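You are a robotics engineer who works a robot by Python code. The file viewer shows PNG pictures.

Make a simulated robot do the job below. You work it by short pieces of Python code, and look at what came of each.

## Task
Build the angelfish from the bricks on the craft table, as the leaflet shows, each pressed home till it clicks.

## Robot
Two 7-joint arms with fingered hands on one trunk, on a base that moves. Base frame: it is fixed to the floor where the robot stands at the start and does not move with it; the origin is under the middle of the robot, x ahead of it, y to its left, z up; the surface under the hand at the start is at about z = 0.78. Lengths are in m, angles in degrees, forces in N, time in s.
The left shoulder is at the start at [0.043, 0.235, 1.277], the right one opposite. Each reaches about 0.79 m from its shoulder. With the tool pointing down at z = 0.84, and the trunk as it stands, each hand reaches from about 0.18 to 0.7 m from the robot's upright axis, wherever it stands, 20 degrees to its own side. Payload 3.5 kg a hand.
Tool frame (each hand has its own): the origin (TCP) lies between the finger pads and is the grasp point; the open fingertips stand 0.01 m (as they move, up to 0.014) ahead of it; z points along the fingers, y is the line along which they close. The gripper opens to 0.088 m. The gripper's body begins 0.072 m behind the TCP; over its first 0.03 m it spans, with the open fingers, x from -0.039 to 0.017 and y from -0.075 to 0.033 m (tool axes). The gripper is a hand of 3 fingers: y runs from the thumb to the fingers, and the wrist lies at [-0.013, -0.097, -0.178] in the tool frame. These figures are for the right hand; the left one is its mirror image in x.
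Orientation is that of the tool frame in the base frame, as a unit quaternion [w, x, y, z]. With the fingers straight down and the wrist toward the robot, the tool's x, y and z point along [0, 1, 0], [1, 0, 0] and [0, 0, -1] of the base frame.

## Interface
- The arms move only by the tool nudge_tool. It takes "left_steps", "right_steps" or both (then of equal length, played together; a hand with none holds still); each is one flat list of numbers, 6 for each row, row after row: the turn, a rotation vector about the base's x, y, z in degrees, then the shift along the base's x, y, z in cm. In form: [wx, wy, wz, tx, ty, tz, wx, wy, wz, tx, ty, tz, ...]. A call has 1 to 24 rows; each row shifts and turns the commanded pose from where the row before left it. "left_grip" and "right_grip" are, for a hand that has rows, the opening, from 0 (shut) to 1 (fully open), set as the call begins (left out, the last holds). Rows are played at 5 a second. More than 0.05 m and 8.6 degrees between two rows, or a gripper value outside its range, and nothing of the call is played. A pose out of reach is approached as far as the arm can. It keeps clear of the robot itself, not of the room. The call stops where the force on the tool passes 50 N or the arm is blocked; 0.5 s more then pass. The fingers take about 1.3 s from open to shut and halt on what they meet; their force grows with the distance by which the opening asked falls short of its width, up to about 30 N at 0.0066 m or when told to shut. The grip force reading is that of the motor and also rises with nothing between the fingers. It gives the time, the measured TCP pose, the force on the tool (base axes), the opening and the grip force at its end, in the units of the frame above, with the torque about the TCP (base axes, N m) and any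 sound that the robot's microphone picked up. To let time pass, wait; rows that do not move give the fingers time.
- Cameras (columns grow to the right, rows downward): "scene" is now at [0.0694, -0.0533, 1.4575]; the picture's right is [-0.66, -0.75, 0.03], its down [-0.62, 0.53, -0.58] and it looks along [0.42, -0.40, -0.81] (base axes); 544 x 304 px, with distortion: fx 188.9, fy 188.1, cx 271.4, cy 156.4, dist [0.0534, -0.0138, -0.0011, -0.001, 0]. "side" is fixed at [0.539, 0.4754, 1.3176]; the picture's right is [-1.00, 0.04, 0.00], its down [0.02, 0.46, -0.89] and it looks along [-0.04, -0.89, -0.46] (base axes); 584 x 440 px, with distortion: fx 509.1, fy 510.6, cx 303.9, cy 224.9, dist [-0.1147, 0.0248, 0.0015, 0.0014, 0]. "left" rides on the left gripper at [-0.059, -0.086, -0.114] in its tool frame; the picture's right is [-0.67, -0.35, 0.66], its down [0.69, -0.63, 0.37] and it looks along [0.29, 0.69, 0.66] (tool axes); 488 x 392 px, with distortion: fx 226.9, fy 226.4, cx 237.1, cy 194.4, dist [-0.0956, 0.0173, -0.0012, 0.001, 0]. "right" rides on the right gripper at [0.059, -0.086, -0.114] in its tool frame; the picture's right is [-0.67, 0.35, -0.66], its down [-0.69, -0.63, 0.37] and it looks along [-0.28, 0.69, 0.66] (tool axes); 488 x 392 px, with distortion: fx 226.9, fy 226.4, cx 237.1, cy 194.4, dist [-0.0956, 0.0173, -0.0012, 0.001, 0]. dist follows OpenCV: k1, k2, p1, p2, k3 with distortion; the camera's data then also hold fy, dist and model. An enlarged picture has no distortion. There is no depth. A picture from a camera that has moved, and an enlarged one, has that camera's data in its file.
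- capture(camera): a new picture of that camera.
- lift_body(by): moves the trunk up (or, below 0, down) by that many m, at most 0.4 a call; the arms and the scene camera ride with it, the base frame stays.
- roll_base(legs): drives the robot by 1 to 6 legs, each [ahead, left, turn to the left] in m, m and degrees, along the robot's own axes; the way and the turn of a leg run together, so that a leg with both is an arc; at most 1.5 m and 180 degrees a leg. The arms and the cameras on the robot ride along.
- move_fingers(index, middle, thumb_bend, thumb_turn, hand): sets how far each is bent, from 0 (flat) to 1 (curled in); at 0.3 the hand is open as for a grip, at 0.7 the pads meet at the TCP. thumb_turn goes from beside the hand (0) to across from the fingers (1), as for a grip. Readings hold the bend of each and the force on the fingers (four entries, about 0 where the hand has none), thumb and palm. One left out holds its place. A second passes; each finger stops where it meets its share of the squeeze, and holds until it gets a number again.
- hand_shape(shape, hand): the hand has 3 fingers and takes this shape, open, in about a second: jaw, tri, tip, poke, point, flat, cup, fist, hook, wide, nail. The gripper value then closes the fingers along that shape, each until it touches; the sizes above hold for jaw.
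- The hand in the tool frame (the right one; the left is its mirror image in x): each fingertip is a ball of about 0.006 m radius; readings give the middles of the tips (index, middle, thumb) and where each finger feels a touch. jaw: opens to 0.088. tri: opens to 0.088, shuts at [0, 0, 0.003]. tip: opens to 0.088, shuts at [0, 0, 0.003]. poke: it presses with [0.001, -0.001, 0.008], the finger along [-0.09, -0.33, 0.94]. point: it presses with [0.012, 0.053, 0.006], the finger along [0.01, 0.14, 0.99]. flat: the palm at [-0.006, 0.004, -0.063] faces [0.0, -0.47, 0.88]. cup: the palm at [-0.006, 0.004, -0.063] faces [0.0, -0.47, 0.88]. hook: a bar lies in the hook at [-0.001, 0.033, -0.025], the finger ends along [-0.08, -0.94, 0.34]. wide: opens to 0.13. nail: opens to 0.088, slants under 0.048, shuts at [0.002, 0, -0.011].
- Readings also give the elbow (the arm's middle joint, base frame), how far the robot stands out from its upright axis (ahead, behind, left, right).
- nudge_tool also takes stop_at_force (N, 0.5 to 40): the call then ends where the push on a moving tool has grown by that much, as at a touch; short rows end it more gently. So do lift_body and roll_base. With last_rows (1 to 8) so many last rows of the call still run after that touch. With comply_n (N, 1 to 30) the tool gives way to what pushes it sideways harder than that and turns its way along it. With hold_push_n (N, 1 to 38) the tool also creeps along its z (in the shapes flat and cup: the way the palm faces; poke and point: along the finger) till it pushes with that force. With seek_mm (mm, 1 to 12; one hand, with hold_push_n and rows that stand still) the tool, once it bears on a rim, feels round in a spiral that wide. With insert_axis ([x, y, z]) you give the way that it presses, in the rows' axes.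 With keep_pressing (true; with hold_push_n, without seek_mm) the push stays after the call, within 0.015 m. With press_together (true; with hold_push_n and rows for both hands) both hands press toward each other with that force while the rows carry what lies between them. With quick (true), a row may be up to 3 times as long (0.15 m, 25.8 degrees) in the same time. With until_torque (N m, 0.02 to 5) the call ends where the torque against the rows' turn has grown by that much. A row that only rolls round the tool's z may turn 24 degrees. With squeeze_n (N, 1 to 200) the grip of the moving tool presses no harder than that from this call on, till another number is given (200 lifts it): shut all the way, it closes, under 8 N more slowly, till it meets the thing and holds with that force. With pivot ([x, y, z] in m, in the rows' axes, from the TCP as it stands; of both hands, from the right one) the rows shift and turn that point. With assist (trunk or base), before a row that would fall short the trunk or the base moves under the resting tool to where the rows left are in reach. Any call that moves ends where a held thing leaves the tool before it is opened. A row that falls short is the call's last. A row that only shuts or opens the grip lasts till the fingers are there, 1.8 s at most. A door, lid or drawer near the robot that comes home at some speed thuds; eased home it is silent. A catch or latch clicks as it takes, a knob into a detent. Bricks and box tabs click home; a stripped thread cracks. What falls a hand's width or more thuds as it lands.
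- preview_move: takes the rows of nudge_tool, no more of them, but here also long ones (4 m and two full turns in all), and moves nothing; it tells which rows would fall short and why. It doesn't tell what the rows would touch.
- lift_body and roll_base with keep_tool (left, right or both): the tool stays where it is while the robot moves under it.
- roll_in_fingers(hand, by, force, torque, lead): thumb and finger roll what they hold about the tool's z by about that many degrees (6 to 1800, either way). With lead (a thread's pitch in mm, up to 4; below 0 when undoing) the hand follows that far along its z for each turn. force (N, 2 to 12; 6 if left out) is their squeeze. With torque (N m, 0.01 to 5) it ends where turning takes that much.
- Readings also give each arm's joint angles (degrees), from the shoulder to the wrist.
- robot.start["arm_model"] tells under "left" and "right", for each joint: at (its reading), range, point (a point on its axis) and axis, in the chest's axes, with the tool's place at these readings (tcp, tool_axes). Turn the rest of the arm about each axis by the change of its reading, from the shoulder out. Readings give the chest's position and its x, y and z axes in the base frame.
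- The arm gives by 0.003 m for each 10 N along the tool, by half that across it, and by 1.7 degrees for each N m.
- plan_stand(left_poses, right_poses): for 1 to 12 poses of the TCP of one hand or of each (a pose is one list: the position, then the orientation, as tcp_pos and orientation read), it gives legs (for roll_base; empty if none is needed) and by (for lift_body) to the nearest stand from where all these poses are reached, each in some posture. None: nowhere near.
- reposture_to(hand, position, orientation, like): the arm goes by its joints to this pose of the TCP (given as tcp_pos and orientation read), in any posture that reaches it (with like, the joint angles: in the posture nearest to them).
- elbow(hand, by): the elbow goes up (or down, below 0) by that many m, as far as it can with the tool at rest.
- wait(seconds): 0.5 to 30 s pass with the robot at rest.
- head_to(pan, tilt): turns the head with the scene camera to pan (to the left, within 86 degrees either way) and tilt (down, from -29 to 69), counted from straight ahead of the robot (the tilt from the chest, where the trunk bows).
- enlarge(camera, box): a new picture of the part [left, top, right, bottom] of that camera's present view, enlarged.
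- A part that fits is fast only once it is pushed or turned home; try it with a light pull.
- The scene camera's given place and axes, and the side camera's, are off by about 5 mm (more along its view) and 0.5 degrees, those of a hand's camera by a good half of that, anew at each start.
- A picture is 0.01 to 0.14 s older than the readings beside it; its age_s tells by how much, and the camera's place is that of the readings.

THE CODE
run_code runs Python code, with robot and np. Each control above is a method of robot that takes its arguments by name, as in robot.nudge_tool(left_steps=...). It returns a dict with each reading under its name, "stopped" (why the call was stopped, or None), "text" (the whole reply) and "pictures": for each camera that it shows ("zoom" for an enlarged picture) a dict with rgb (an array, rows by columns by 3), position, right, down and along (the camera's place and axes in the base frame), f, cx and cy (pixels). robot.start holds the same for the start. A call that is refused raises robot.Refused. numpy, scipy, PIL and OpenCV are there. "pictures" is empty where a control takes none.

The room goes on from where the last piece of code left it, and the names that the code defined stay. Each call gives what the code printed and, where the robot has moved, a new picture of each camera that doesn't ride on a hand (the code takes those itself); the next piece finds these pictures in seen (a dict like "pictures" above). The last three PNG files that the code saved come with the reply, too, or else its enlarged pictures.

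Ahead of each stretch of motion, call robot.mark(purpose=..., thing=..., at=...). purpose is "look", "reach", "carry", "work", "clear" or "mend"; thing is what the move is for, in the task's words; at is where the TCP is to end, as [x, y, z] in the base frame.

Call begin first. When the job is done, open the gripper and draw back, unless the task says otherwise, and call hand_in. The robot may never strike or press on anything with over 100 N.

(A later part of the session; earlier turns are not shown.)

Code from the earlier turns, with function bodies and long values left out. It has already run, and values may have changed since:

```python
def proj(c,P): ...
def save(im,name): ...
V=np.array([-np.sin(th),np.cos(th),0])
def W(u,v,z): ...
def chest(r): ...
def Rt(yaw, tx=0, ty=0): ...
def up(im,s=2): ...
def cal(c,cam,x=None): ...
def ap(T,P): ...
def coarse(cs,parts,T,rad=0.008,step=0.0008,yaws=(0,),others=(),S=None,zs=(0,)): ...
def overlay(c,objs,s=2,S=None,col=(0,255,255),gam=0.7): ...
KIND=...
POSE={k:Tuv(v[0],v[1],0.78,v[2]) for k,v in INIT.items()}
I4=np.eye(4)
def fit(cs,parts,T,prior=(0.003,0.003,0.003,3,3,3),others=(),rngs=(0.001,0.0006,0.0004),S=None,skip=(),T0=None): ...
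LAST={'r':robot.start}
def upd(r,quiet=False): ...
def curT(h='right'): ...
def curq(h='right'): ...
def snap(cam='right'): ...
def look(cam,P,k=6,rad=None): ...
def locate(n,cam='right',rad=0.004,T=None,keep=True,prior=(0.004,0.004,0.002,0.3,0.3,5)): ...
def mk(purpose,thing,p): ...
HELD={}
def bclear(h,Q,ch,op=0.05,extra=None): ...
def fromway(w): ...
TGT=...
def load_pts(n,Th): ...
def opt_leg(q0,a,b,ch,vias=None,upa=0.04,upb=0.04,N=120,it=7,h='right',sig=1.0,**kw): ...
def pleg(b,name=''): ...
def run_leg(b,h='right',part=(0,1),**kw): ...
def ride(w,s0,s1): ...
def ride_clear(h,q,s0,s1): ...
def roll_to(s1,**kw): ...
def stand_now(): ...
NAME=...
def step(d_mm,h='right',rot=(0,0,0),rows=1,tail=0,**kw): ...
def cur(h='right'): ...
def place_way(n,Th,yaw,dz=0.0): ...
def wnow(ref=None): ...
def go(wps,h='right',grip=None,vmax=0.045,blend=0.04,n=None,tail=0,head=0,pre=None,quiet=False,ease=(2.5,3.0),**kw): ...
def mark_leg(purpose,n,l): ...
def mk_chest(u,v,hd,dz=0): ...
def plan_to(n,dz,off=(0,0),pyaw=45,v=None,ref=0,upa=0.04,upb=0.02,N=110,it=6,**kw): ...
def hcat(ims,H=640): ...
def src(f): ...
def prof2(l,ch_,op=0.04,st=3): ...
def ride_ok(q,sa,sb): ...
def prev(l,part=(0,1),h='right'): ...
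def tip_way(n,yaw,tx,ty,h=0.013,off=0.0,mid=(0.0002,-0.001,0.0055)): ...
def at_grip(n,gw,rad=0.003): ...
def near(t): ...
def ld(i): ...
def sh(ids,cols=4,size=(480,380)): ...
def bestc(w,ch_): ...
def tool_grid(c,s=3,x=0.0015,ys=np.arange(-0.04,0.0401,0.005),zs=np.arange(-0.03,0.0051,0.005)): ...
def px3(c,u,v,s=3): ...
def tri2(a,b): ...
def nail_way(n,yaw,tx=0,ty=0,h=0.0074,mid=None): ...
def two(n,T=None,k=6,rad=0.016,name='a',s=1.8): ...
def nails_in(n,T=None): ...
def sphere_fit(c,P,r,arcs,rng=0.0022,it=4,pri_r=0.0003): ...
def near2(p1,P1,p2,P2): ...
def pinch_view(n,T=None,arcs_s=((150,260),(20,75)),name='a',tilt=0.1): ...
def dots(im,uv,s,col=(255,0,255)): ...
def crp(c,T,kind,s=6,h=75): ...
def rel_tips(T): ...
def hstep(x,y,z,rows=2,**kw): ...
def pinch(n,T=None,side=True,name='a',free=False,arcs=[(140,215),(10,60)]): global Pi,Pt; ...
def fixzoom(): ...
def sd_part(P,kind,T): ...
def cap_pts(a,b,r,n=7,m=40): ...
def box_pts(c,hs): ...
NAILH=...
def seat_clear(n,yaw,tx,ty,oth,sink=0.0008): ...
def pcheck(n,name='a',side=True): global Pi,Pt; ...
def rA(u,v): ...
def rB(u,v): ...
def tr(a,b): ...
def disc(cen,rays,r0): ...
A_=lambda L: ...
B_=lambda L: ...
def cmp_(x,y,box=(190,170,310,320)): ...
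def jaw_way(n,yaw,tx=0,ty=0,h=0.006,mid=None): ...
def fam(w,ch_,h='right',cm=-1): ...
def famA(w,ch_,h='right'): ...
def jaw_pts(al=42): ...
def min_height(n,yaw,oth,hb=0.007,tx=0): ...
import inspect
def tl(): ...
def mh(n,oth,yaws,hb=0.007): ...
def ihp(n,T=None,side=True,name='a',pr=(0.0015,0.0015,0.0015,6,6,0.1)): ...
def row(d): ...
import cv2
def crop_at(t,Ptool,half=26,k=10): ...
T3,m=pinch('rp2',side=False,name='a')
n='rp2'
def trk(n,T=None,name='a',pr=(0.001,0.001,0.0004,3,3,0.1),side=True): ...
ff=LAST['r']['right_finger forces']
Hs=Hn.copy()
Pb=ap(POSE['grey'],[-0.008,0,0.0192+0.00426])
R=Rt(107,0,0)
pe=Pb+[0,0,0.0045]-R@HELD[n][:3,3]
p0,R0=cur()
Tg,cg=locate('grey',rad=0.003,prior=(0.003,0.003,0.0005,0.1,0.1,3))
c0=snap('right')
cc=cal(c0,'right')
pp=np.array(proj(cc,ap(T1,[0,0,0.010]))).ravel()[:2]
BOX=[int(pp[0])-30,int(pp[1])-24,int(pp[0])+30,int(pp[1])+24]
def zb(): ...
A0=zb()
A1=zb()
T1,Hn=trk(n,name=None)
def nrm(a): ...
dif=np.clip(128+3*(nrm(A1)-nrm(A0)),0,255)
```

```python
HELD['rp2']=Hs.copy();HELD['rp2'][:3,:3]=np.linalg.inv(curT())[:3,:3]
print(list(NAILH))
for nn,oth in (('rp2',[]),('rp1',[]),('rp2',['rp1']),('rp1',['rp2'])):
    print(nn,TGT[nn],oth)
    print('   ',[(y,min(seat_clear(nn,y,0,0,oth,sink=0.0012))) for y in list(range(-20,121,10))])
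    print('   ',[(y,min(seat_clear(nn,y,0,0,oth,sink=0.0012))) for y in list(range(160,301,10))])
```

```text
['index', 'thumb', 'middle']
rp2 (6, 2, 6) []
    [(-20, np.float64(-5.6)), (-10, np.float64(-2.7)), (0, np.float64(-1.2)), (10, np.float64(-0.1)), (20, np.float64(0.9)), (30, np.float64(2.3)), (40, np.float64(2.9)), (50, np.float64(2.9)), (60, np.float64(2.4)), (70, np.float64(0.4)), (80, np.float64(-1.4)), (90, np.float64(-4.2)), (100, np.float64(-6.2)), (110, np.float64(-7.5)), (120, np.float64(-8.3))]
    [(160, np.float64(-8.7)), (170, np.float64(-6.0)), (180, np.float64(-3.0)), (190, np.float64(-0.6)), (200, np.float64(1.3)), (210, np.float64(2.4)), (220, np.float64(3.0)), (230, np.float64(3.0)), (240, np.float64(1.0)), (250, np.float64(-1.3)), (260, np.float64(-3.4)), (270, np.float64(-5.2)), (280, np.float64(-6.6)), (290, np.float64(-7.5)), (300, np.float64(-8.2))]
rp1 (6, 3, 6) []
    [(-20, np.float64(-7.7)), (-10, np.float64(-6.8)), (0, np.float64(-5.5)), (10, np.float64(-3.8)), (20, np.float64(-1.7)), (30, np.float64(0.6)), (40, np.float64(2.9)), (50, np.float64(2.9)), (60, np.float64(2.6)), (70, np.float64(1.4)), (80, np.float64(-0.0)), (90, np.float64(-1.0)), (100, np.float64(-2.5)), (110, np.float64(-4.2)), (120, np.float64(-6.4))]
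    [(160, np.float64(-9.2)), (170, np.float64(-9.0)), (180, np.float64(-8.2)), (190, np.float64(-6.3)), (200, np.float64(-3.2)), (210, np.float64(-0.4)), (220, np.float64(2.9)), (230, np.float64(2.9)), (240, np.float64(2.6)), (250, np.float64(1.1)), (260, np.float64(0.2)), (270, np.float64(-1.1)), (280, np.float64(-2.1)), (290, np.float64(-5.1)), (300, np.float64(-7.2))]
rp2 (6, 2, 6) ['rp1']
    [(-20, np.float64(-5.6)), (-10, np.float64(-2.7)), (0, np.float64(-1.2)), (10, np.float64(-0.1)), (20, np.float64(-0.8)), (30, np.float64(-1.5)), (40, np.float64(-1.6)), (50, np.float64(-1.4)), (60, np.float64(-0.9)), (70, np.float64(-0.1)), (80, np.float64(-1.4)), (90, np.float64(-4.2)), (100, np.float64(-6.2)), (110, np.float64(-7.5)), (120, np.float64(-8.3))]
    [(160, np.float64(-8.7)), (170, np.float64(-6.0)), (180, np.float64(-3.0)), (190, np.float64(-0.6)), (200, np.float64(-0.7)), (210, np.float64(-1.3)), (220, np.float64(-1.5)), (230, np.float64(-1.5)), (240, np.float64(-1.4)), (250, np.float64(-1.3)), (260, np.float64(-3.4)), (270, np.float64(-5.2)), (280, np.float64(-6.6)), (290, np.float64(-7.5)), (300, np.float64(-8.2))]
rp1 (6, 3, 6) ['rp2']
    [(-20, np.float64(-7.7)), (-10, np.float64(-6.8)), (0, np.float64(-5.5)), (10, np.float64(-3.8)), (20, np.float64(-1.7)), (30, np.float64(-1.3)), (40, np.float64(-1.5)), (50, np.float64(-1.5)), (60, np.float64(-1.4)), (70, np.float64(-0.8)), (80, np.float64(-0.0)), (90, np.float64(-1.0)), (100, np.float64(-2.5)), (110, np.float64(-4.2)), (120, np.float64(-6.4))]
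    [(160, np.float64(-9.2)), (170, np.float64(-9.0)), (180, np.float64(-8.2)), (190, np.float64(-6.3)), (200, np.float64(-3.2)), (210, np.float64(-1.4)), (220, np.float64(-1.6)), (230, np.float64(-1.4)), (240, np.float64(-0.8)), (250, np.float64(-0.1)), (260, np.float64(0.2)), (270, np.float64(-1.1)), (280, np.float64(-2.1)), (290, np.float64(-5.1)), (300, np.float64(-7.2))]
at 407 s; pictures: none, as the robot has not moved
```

```python
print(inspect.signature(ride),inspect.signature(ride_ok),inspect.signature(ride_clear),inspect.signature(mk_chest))
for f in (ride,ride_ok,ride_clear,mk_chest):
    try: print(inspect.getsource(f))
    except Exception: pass
print(stand_now())
ch=chest(LAST['r'])
l1=plan_to('rp2',0.012,pyaw=48,v=[[0.735,-0.12,0.85,95,0,0],[0.74,0.0,0.91,85,0,0],[0.70,0.13,0.97,70,0,0],[0.53,0.17,0.965,55,0,0]],ref=105,upa=0.0,upb=0.015,N=120,it=7,sig=0.4)
prof2(l1,ch,0.02,4)
```

```text
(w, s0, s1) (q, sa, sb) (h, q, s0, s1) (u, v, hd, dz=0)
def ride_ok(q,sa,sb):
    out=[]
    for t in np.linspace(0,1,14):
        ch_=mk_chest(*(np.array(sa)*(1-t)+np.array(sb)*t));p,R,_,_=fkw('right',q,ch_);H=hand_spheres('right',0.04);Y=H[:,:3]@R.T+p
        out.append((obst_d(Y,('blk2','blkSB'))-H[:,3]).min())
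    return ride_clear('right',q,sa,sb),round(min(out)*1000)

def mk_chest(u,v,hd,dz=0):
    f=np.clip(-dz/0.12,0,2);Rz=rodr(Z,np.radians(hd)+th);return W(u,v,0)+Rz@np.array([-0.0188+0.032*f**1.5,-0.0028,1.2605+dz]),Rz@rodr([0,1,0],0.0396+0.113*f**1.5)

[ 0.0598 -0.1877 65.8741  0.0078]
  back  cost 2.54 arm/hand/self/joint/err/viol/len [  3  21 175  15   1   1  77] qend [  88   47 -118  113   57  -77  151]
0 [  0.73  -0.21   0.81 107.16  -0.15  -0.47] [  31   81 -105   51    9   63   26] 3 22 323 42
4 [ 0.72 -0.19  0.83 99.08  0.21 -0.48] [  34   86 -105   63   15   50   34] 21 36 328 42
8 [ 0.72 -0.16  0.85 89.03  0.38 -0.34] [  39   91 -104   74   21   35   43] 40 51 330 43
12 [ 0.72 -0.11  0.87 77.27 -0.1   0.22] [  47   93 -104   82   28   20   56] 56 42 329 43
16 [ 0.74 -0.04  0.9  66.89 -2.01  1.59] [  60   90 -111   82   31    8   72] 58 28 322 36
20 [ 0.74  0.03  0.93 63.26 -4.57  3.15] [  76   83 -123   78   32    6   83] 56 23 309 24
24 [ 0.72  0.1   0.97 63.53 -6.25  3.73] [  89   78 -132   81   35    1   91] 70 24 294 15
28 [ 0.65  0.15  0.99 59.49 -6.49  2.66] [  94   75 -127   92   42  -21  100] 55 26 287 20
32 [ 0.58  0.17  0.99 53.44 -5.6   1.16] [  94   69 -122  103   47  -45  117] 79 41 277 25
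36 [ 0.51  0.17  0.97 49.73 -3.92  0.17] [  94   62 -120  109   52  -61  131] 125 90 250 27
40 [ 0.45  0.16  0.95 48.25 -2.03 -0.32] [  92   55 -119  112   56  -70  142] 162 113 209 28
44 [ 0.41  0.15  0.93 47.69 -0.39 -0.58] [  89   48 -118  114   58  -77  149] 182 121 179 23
at 407 s; pictures: none, as the robot has not moved
```

```python
ch=chest(LAST['r']);s0=stand_now()
wA=np.array([0.708,-0.17,0.822,88,0,0])
lA=opt_leg(curq(),wnow(),wA,ch,vias=[[0.72,-0.2,0.822,99,0,0]],upa=0,upb=0,skip=('rp2','grey'),N=30,it=2,op=0.02,endm=0.01,sig=0.2);pleg(lA,'A')
qA=lA['Q'][-1]
for dv in (0.26,0.33,0.38):
    sL=(0.06,s0[1]+dv,66,0.0078);print('ride',dv,ride_ok(qA,s0,sL));chL=mk_chest(*sL);wB=wA+[0,dv,0,0,0,0]
    pw=place_way('rp2',HELD['rp2'],48,0.012)
    l=opt_leg(qA,wB,pw,chL,vias=[[0.70,max(0.19,wB[1]+0.02),0.83,80,0,0],[0.60,0.22,0.85,65,0,0],[0.49,0.19,0.92,52,0,0]],upa=0,upb=0.015,skip=('rp2',),load=load_pts('rp2',HELD['rp2']),N=90,it=6,op=0.02,endm=0.01,sig=0.3);pleg(l,'C');prof2(l,chL,0.02,6)
```

```text
A cost 1.87 arm/hand/self/joint/err/viol/len [  3  22 323  42   0   0  12] qend [  33   88 -101   73   28   35   36]
ride 0.26 (array([38., 31.]), 19)
C cost 5.49 arm/hand/self/joint/err/viol/len [14 28 41  0 42  3 44] qend [-39   7  -4 144  20 -84  42]
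0 [ 0.71  0.09  0.82 88.    0.    0.  ] [  33   89 -101   74   29   35   36] 38 32 331 46
6 [ 0.7   0.13  0.83 84.79  1.81 -0.08] [  41   88 -103   77   29   25   46] 35 36 327 44
12 [ 0.69  0.19  0.84 80.68  4.08 -0.25] [  51   86 -109   83   30   11   58] 23 35 322 38
18 [ 0.64  0.23  0.85 76.05  5.69 -0.51] [  53   87 -102   96   36   -9   66] 14 56 286 45
24 [ 0.57  0.23  0.88 68.77  5.16 -0.45] [ 44  92 -88 116  30 -32  87] 33 51 221 28
30 [ 0.52  0.2   0.92 59.35  3.36 -0.18] [ 39  96 -83 134  27 -53 111] 83 73 167 10
36 [ 0.46  0.18  0.93 52.5   1.54 -0.24] [ -7  88 -36 144  33 -75 113] 121 96 128 0
42 [ 0.42  0.15  0.93 48.67  0.21 -0.52] [-34  19  -4 144  27 -89  53] 155 106 64 0
ride 0.33 (array([35., 31.]), 19)
C cost 5.56 arm/hand/self/joint/err/viol/len [33 53 71  0 53  9 39] qend [-56  27  -3 144  16 -62  52]
0 [ 0.71  0.16  0.82 88.    0.    0.  ] [  33   89 -101   74   29   35   36] 36 57 331 46
6 [ 0.69  0.19  0.83 90.32  4.62  0.32] [  45   88 -108   78   20   26   49] 37 53 326 39
12 [ 0.66  0.23  0.84 87.65  7.6  -0.35] [  56   90 -114   90   20   11   61] 42 60 324 33
18 [ 0.61  0.24  0.87 78.66  6.18 -1.83] [ 36  96 -88 109  23 -13  73] 33 64 258 35
24 [ 0.55  0.23  0.89 69.74  2.61 -2.3 ] [ 20 100 -73 127   9 -34 102] 51 64 193 17
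30 [ 0.5   0.21  0.91 62.4  -0.6  -1.79] [ 13 102 -72 141   3 -55 122] 96 84 142 3
36 [ 0.45  0.18  0.92 55.48 -1.48 -1.17] [-46  52  -2 144  24 -65  68] 126 97 111 0
42 [ 0.42  0.15  0.92 49.44 -0.57 -0.73] [-53  38  -4 144  17 -64  62] 145 88 85 0
ride 0.38 (array([35., 31.]), 19)
C cost 4.95 arm/hand/self/joint/err/viol/len [35 59 95  0 48  6 41] qend [-66  56 -10 144  -8 -54  92]
0 [ 0.71  0.21  0.82 88.    0.    0.  ] [  33   89 -101   74   29   35   36] 38 65 331 46
6 [ 0.7   0.23  0.83 82.76  4.11 -1.26] [  39   92 -102   84   33   19   43] 43 74 331 45
12 [ 0.67  0.24  0.85 74.11  6.6  -1.64] [ 26  96 -82  96  49   0  42] 42 86 317 48
18 [ 0.62  0.24  0.87 63.48  6.73 -1.14] [-12  96 -37 111  32 -21  73] 36 66 265 33
24 [ 0.57  0.22  0.9  56.28  4.92 -0.69] [-37  99 -16 127  16 -36 103] 54 63 209 17
30 [ 0.51  0.2   0.92 54.17  2.56 -0.72] [-59  98  -1 139   6 -49 117] 97 81 164 5
36 [ 0.46  0.18  0.93 51.96  0.83 -0.76] [-64  76   2 144   6 -52  99] 122 91 141 0
42 [ 0.42  0.15  0.93 48.67  0.01 -0.65] [-66  47  -1 144   6 -50  71] 147 86 108 0
at 407 s; pictures: none, as the robot has not moved
```

```python
wA=np.array([0.70,-0.18,0.822,100,0,0])
lA=opt_leg(curq(),wnow(),wA,ch,vias=[[0.716,-0.2,0.822,104,0,0]],upa=0,upb=0,skip=('rp2','grey'),N=30,it=2,op=0.02,endm=0.01,sig=0.2);pleg(lA,'A')
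qA=lA['Q'][-1]
for dv in (0.26,0.33):
    sL=(0.06,s0[1]+dv,66,0.0078);print('ride',dv,ride_ok(qA,s0,sL));chL=mk_chest(*sL);wB=wA+[0,dv,0,0,0,0]
    pw=place_way('rp2',HELD['rp2'],226,0.012)
    l=opt_leg(qA,wB,pw,chL,vias=[[0.66,0.18,0.83,125,0,0],[0.57,0.20,0.85,165,0,0],[0.48,0.175,0.92,205,0,0]],upa=0,upb=0.015,skip=('rp2',),load=load_pts('rp2',HELD['rp2']),N=90,it=6,op=0.02,endm=0.01,sig=0.3);pleg(l,'C');prof2(l,chL,0.02,5)
```

```text
A cost 1.96 arm/hand/self/joint/err/viol/len [  3  22 323  42   0   1   5] qend [  35   87 -104   69   17   45   32]
ride 0.26 (array([42., 43.]), 16)
C cost 1.20 arm/hand/self/joint/err/viol/len [ 42  43 108  18   1   5  83] qend [  85   74 -126  124  -80   60   42]
0 [  0.7    0.08   0.82 100.     0.     0.  ] [  34   88 -104   70   17   45   32] 42 44 329 43
5 [  0.67   0.13   0.84 110.51  -2.74   0.72] [  42   87 -105   73    8   47   34] 45 44 326 42
10 [  0.65   0.16   0.85 124.97  -3.88   0.72] [  49   85 -108   74   -5   52   33] 45 50 322 39
15 [  0.62   0.18   0.86 142.11  -3.74   0.22] [  55   83 -111   75  -18   58   30] 45 60 317 36
20 [  0.59   0.18   0.87 160.96  -2.82  -0.52] [  62   81 -114   78  -32   63   26] 54 62 303 33
25 [  0.57   0.18   0.88 180.39  -1.66  -1.14] [  69   80 -118   84  -45   67   22] 70 64 276 29
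30 [  0.54   0.18   0.9  199.24  -0.63  -1.44] [  76   80 -122   93  -58   70   19] 90 69 247 25
35 [  0.51   0.17   0.92 216.38   0.19  -1.39] [  84   80 -125  103  -69   72   19] 112 77 214 22
40 [  0.45   0.15   0.94 227.64   0.38  -0.83] [  90   79 -127  120  -79   69   29] 142 91 154 20
45 [  0.4    0.14   0.92 225.62  -0.11  -0.34] [  85   74 -126  124  -80   60   42] 142 92 108 20
ride 0.33 (array([41., 43.]), 16)
C cost 1.48 arm/hand/self/joint/err/viol/len [ 41  44 126   9   1   5  77] qend [  82   84 -132  133  -91   57   45]
0 [  0.7    0.15   0.82 100.     0.     0.  ] [  34   88 -104   70   17   45   32] 42 44 329 43
5 [  0.69   0.16   0.82 110.26   1.69   0.05] [  39   87 -107   70    8   47   32] 42 48 327 40
10 [  0.66   0.17   0.82 123.59   3.11   0.1 ] [  44   86 -110   72   -4   49   30] 43 54 325 37
15 [  0.64   0.18   0.83 139.42   3.51   0.14] [  50   86 -113   76  -15   51   28] 44 68 323 34
20 [  0.6    0.19   0.84 156.81   2.36   0.29] [  56   85 -116   81  -28   54   24] 52 69 308 31
25 [  0.57   0.19   0.86 174.67   0.3    0.86] [  64   85 -120   89  -42   59   22] 70 66 274 27
30 [  0.54   0.18   0.89 192.03  -0.7    2.11] [  73   87 -125   99  -57   64   23] 95 64 239 22
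35 [  0.5    0.17   0.92 207.82  -0.55   3.25] [  83   90 -129  113  -74   68   28] 113 66 205 18
40 [  0.44   0.15   0.95 220.83  -0.18   1.86] [  88   92 -132  129  -87   67   36] 139 84 158 15
45 [  0.4    0.14   0.92 225.62  -0.11  -0.34] [  82   84 -132  133  -91   57   45] 144 92 126 11
at 407 s; pictures: none, as the robot has not moved
```

```python
REF=A1.copy()
def slip(name='a'):
    A=zb();g0=nrm(REF);g1=nrm(A);e0=cv2.Canny(cv2.GaussianBlur(g0.astype(np.uint8),(0,0),1.5),20,45)>0
    o=g1.copy();o[e0]=(0,255,255)
    save(up(np.hstack([g0[60:330,60:370],g1[60:330,60:370],o[60:330,60:370]]).astype(np.uint8),2),name);return A
mk('carry',NAME['rp2'],W(*wA[:3]))
r=go([fromway(np.array([0.722,-0.206,0.820,105,0,0])),fromway(wA)],n=5,blend=0.01);tl()
A=slip('a')
ff=LAST['r']['right_finger forces']
print(ride_ok(curq(),stand_now(),(0.06,0.072,66,stand_now()[3])))
```

```text
t 408.6 stopped None | uvz [ 0.699  -0.1799  0.8217] yaw 100.3 z-axis [-0.007 -0.003 -1.   ] read [ 0.6979 -0.1794  0.8209] F [-0.4 -0.1  0.8] w 0.0035 gf 2.1
   q [34.3, 87.6, -103.6, 70.2, 16.1, 44.6, 32.8] elbow [ 0.588 -0.318  1.246]
   >> stops so far: 1
   rows 5 err mm [-1.   0.1 -0.3] deg [-0.2   0.38  0.27]
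t 408.6 tips [[3.5, 7.5, -9.4], [-7.5, -1.9, -43.1], [2.2, -9.1, -11.1]] ff [2.2, 0.0, 2.1] w 0.0035 gf 2.1 bend [0.74, 0.95, 0.5, 1.0] Fz 0.8
     touch [[0.0003, 0.0045, -0.005], None, [-0.0003, -0.0056, -0.0052]] | None
(array([43., 41.]), 19)
at 409 s; pictures: scene, side, a.png
```

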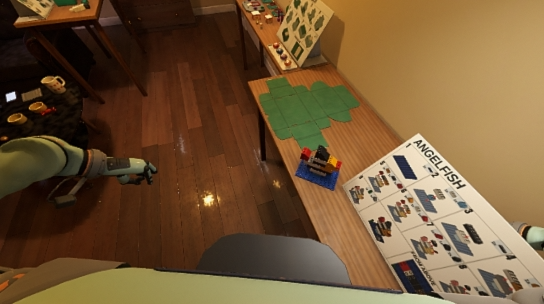

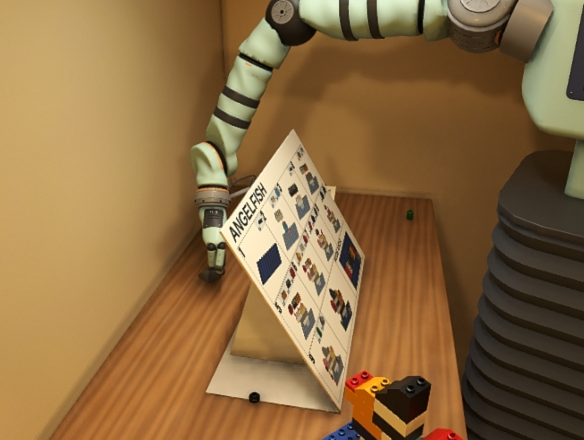

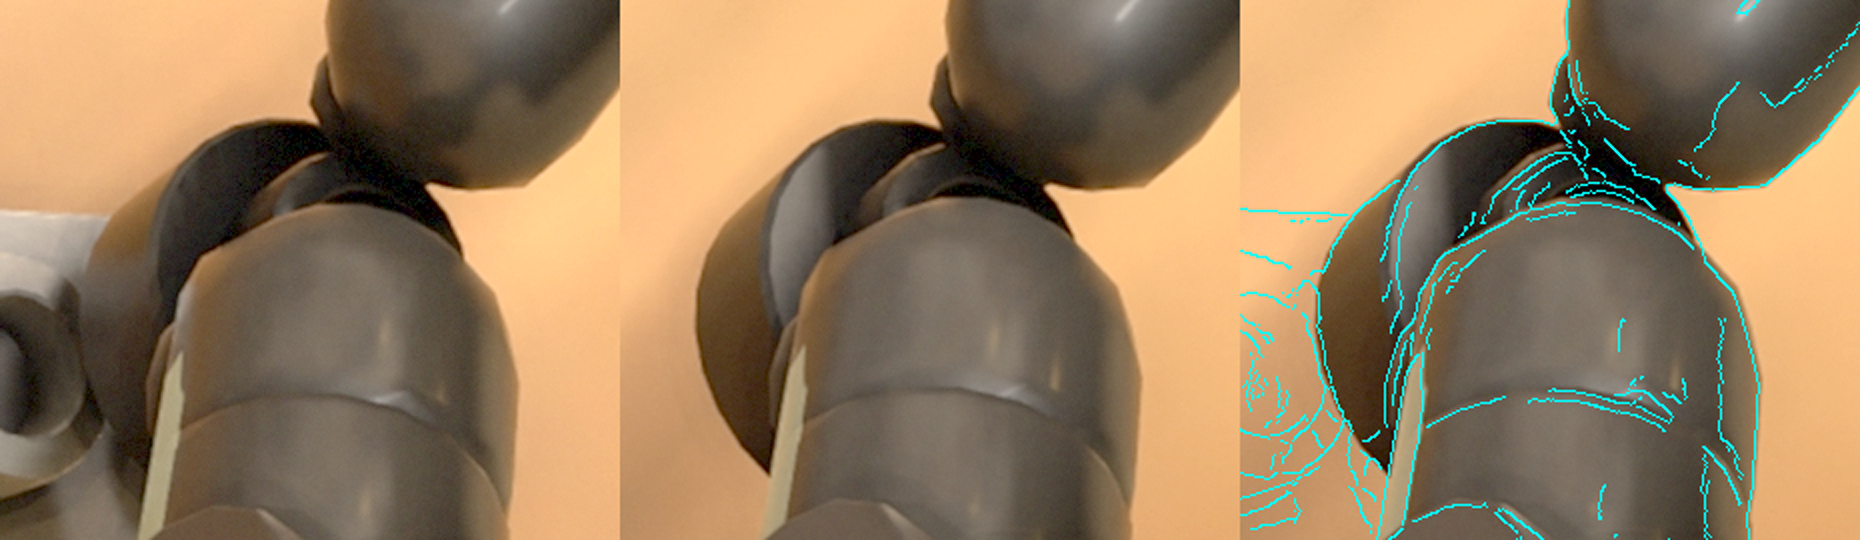

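```python
print('start',(Hs[:3,3]*1000).round(2),Hs[:3,2].round(3))
HELD['rp2']=Hs.copy()
T1,Hn=trk('rp2',name='a',pr=(0.001,0.001,0.0005,8,8,0.1))
print('stud top start',(ap(Hs,[0,0,0.0106])*1000).round(2),'now',(ap(Hn,[0,0,0.0106])*1000).round(2))
save(up(nrm(A)[40:340,60:420].astype(np.uint8),3),'b')
```

```text
start [ 0.36 -2.89  3.63] [ 0.013  0.003 -1.   ]
held [ 0.23 -3.11  3.59] axis [ 0.132  0.006 -0.991] 18 19 0.152 z 0.8182
stud top start [ 0.5  -2.86 -6.97] now [ 1.63 -3.05 -6.92]
at 409 s; pictures: a.png, b.png
```

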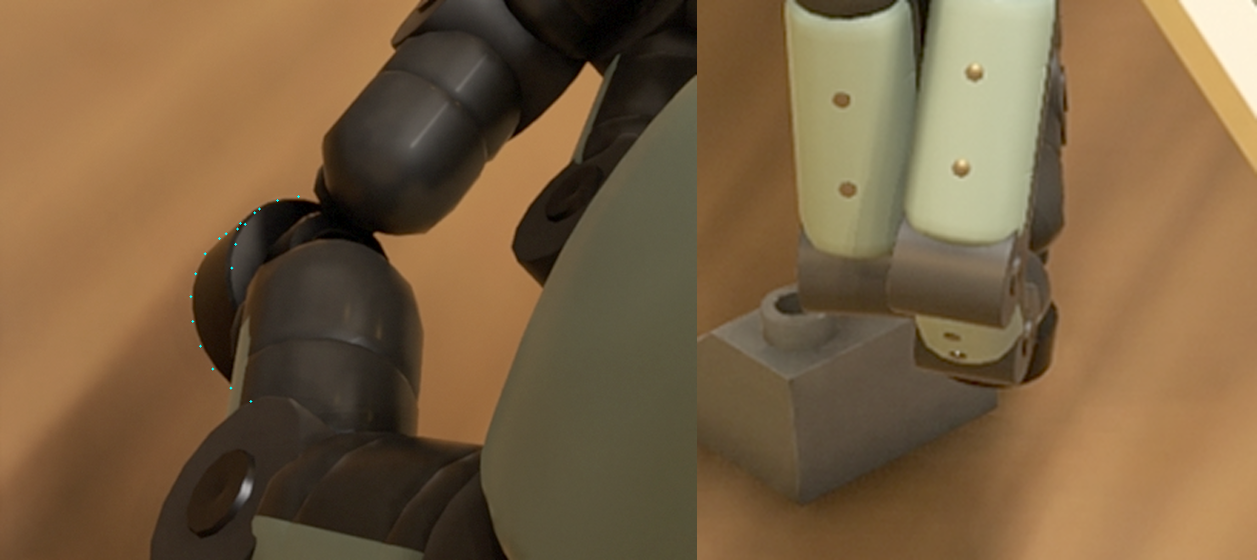

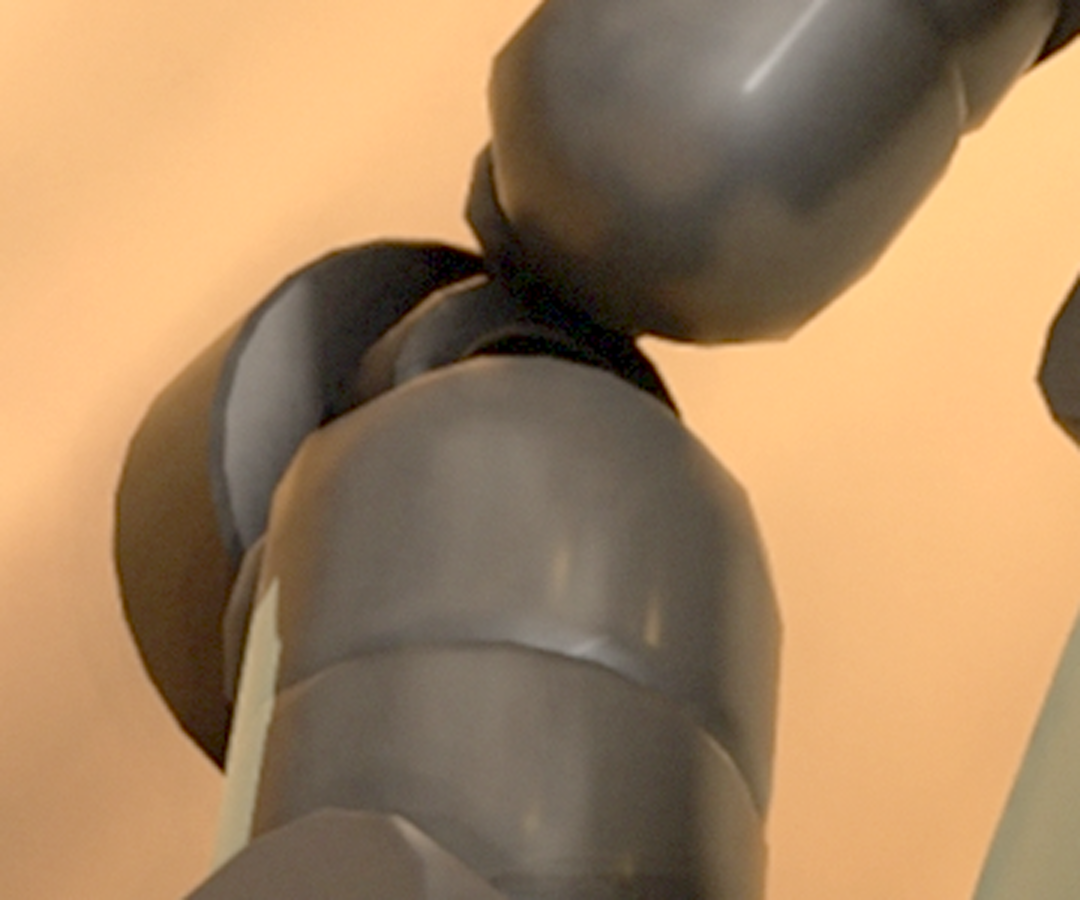

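```python
HELD['rp2']=Hn.copy()
p,R=cur();pe=W(0.703,-0.160,0.7915);mk('carry',NAME['rp2'],pe)
r=go([(pe,R)],n=3,grip=0,squeeze_n=1);tl()
T1,Hn=trk('rp2',name='a',pr=(0.001,0.001,0.0005,8,8,0.1));print('stud top',(ap(Hn,[0,0,0.0106])*1000).round(2));HELD['rp2']=Hn
print(ride_ok(curq(),stand_now(),(0.06,0.072,66,stand_now()[3])),stand_now())
```

```text
t 409.7 stopped None | uvz [ 0.7015 -0.1595  0.7911] yaw 99.9 z-axis [-0.002  0.001 -1.   ] read [ 0.7025 -0.1604  0.79  ] F [ 0.3 -0.3 -0.7] w 0.0036 gf 1.0
   q [33.1, 80.5, -102.5, 62.3, 17.0, 45.1, 33.3] elbow [ 0.586 -0.3    1.212]
   >> stops so far: 1
   rows 3 err mm [-1.5  0.5 -0.4] deg [ 0.26 -0.24 -0.32]
t 409.7 tips [[3.5, 7.5, -9.4], [-7.1, -2.8, -42.2], [2.0, -9.4, -10.5]] ff [1.1, 0.0, 1.0] w 0.0036 gf 1.0 bend [0.74, 0.95, 0.5, 1.0] Fz -0.7
     touch [[0.0005, 0.004, -0.0052], None, [-0.0003, -0.005, -0.0053]] | None
held [ 0.16 -3.45  3.59] axis [ 0.165  0.052 -0.985] 16 18 0.048 z 0.7875
stud top [ 1.91 -2.9  -6.85]
(array([28., 35.]), 1) [ 0.0596 -0.1876 65.8716  0.0078]
at 410 s; pictures: scene, side, a.png
```

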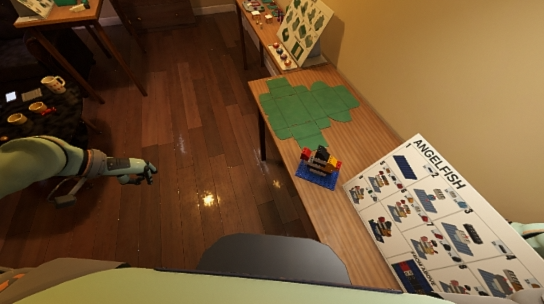

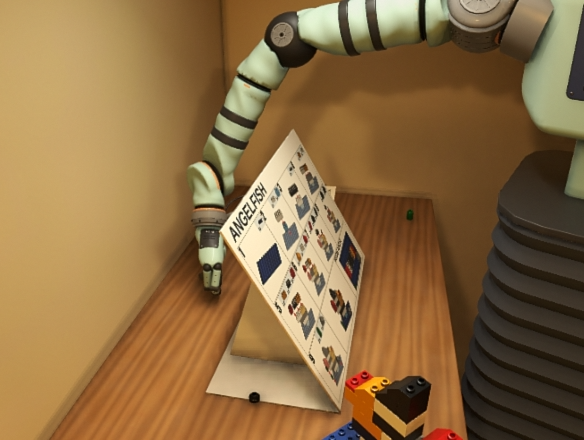

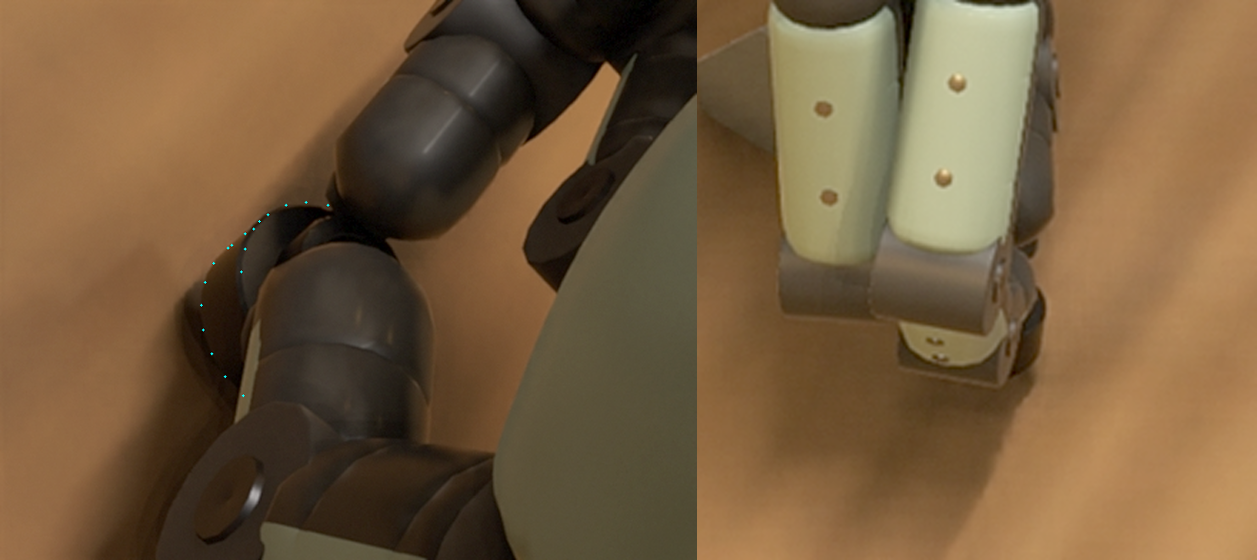

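```python
mk('carry',NAME['rp2'],cur()[0]+0.26*V)
r=roll_to((0.06,0.072,66));tl()
T1,Hn=trk('rp2',name='a',pr=(0.001,0.001,0.0005,8,8,0.1));print('stud top',(ap(Hn,[0,0,0.0106])*1000).round(2))
```

```text
leg [0.2372, 0.1055, 0.13] stand [ 0.059   0.0749 66.104   0.0081]
t 412.0 stopped None | uvz [0.7014 0.1038 0.7897] yaw 100.2 z-axis [-0.002 -0.    -1.   ] read [0.6999 0.1043 0.7904] F [0.6 0.3 0.2] w 0.0041 gf 1.3
   q [33.1, 80.5, -102.5, 62.3, 17.0, 45.1, 33.3] elbow [ 0.587 -0.038  1.212]
   >> stops so far: 1
t 412.0 tips [[3.5, 7.5, -9.4], [-7.1, -2.8, -42.2], [1.5, -9.4, -11.5]] ff [1.2, 0.0, 1.2] w 0.0041 gf 1.3 bend [0.74, 0.95, 0.5, 1.0] Fz 0.2
     touch [[0.0012, 0.0035, -0.0049], None, [0.0013, -0.0054, -0.0039]] | None
held [ 0.31 -4.28  3.48] axis [ 0.19   0.091 -0.978] 16 21 0.054 z 0.7862
stud top [ 2.33 -3.31 -6.89]
at 412 s; pictures: scene, side, a.png
```

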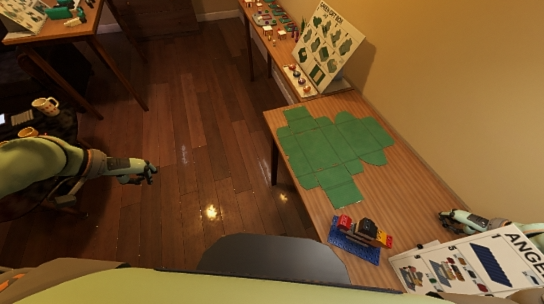

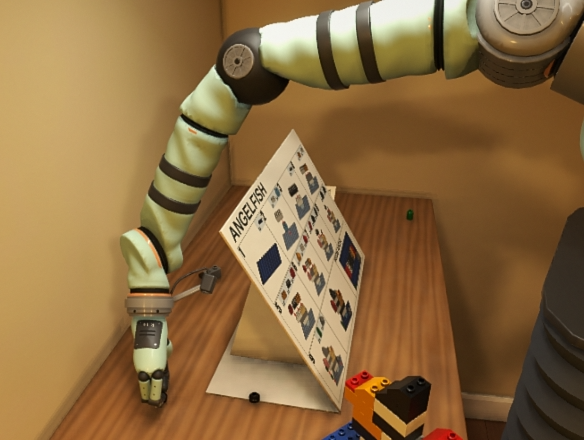

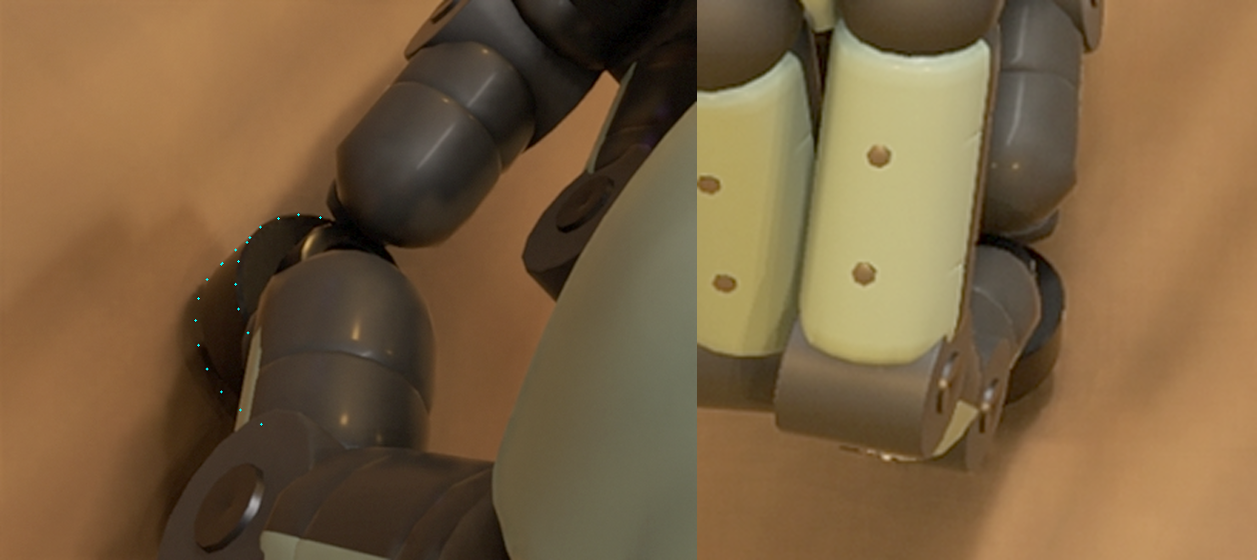

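```python
HELD['rp2']=Hn;ch=chest(LAST['r'])
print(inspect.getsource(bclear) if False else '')
wS=np.array([0.535,0.185,0.793,215,0,0])
vias=[[0.665,0.165,0.794,128,0,0],[0.60,0.19,0.794,172,0,0]]
l=opt_leg(curq(),wnow(100),wS,ch,vias=vias,upa=0,upb=0,skip=('rp2',),N=8,it=1,op=0.02,endm=0.01,sig=0.001);pleg(l,'C1');prof2(l,ch,0.02,4)
print(l['X'].shape,l['X'][:,2].min(),l['X'][:,2].max())
pv=prev(l);print(pv)
```

```text
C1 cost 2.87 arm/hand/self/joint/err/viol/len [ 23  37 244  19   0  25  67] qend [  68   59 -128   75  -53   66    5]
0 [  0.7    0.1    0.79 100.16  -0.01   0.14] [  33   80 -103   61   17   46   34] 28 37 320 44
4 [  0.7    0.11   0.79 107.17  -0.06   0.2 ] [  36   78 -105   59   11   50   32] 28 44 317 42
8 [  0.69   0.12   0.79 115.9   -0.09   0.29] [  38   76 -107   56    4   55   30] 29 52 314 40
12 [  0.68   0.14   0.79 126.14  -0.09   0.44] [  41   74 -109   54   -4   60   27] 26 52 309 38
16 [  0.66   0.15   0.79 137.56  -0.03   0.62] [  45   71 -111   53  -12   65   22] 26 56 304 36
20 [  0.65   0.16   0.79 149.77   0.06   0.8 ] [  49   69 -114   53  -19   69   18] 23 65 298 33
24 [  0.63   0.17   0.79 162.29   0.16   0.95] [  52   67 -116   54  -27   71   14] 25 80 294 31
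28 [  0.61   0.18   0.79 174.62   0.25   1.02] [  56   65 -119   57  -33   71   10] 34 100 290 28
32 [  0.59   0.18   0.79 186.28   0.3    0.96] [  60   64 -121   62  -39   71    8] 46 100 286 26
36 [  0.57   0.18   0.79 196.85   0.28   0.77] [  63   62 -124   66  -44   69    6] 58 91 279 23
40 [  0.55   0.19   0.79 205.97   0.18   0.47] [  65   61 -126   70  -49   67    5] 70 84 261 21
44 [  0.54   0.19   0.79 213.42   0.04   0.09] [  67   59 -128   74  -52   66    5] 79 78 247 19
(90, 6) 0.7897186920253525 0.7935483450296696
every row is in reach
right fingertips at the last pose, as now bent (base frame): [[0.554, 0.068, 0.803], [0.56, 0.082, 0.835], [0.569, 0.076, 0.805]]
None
at 412 s; pictures: scene, side
```

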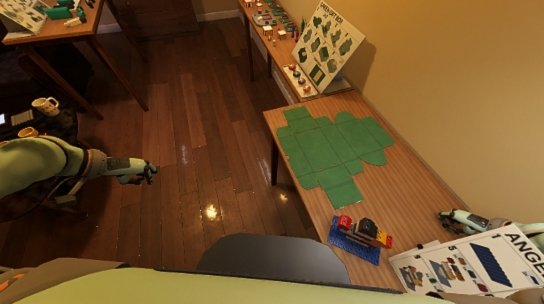

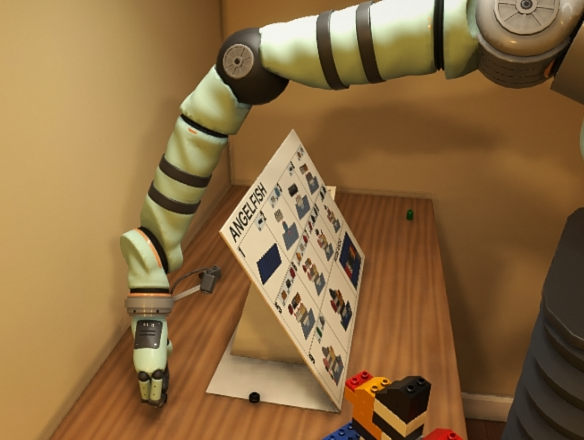

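```python
vias=[[0.685,0.175,0.797,120,0,0],[0.62,0.21,0.797,166,0,0]]
wS=np.array([0.54,0.185,0.792,215,0,0])
l=opt_leg(curq(),wnow(100),wS,ch,vias=vias,upa=0,upb=0,skip=('rp2',),N=8,it=1,op=0.02,endm=0.01,sig=0.001);pleg(l,'C1')
if l['info'][0]>=25:
    mark_leg('carry','rp2',l);r=run_leg(l,vmax=0.03);tl()
    T1,Hn=trk('rp2',name='a',pr=(0.001,0.001,0.0005,8,8,0.1));print('stud top',(ap(Hn,[0,0,0.0106])*1000).round(2))
```

```text
C1 cost 2.65 arm/hand/self/joint/err/viol/len [ 24  37 249  19   0  23  67] qend [  68   59 -128   73  -52   66    3]
at 412 s; pictures: none, as the robot has not moved
```

```python
mark_leg('carry','rp2',l);r=run_leg(l,vmax=0.03);tl()
T1,Hn=trk('rp2',name='a',pr=(0.001,0.001,0.0005,8,8,0.1));print('stud top',(ap(Hn,[0,0,0.0106])*1000).round(2))
```

```text
t 414.9 stopped stopped in row 13 (right hand): the held thing left the tool; the commanded pose is now the measured one | uvz [0.6379 0.1826 0.7973] yaw 150.0 z-axis [ 0.001  0.002 -1.   ] read [0.639  0.1816 0.7961] F [-0.1  0.2 -0.4] w 0.0001 gf 0.9
   q [50.5, 69.4, -112.2, 56.0, -20.7, 65.2, 21.8] elbow [0.585 0.041 1.204]
   >> stops so far: 1 | stopped in row 13 (right hand): the held thing left the tool; the commanded pose is now the measured one
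   rows 25 err mm [97.9 -2.4  5.3] deg [  0.14  -0.01 -65.01]
t 414.9 tips [[4.0, 3.2, -9.9], [-7.2, -3.4, -39.9], [2.0, -6.6, -10.7]] ff [0.0, 0.1, 0.1] w 0.0001 gf 0.9 bend [0.75, 0.93, 0.55, 1.0] Fz -0.4
     touch [[0.0012, 0.0035, -0.0049], None, [0.0013, -0.0054, -0.0039]] | stopped in row 13 (right hand): the held thing left the tool; the commanded pose is now the measured one
held [-0.09 -3.46  3.48] axis [ 0.188  0.086 -0.978] 2 18 0.135 z 0.7938
stud top [ 1.9  -2.55 -6.89]
at 415 s; pictures: scene, side, a.png
```

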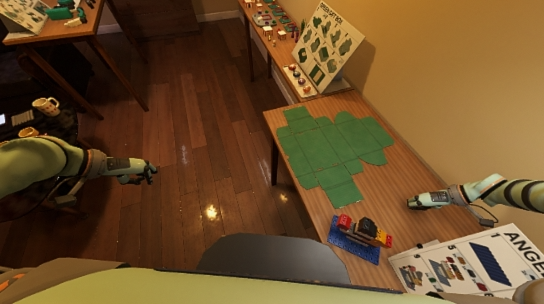

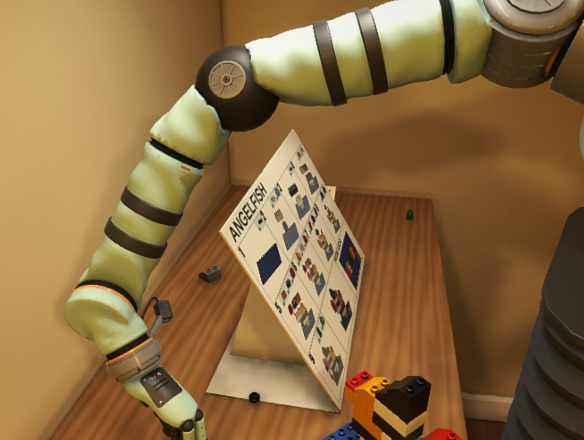

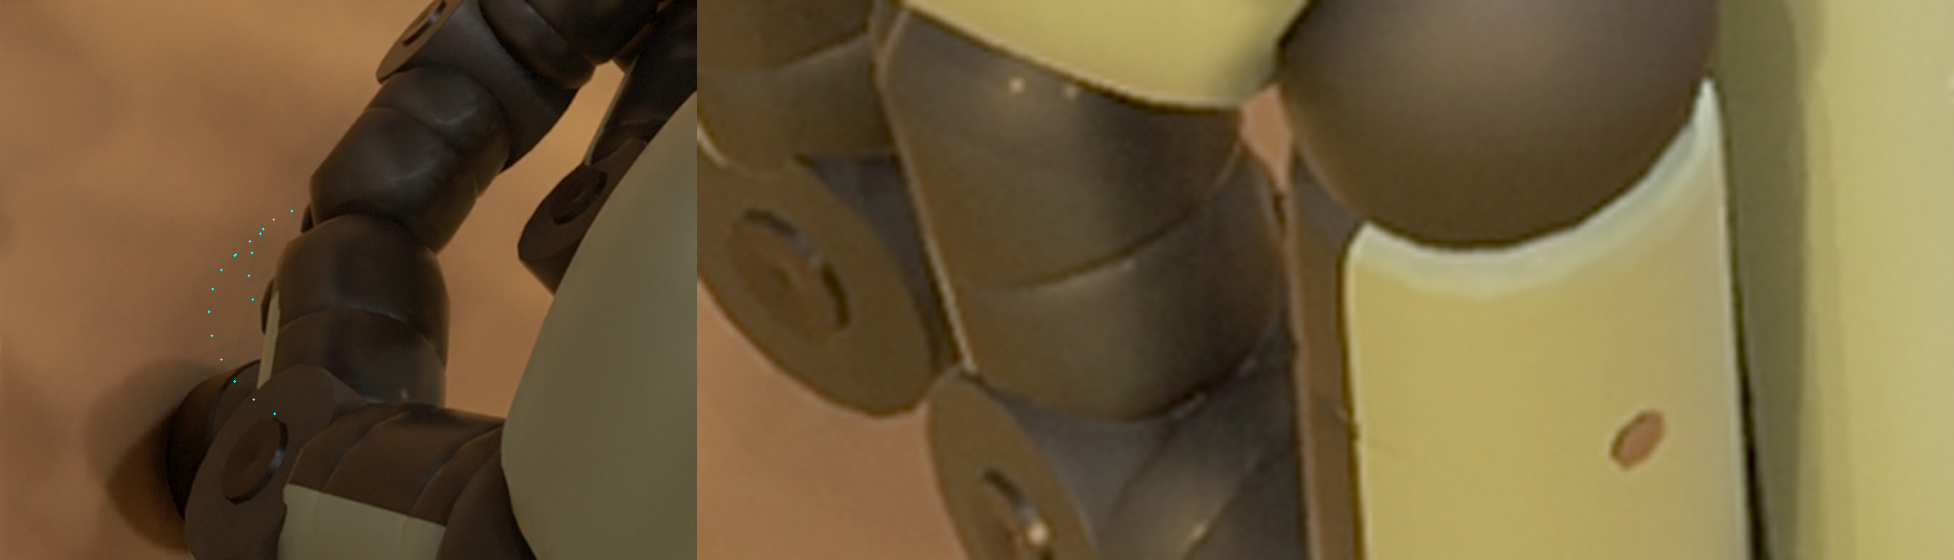

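```python
c0=cal(snap('right'),'right')
Tt=curT()
best=None
c=look('right',ap(Tt,[0.0,-0.012,0.012]),rad=0.03)
save(up((255*(c['rgb']/255.)**0.6).astype(np.uint8),2),'a')
cs=look('scene',ap(Tt,[0,0,0.01]),k=6);save(up(cs['rgb'],2),'b')
cl_=look('left',ap(Tt,[0,0,0.01]),k=6);save(up(cl_['rgb'],2),'c')
```

```text
at 415 s; pictures: a.png, b.png, c.png
```

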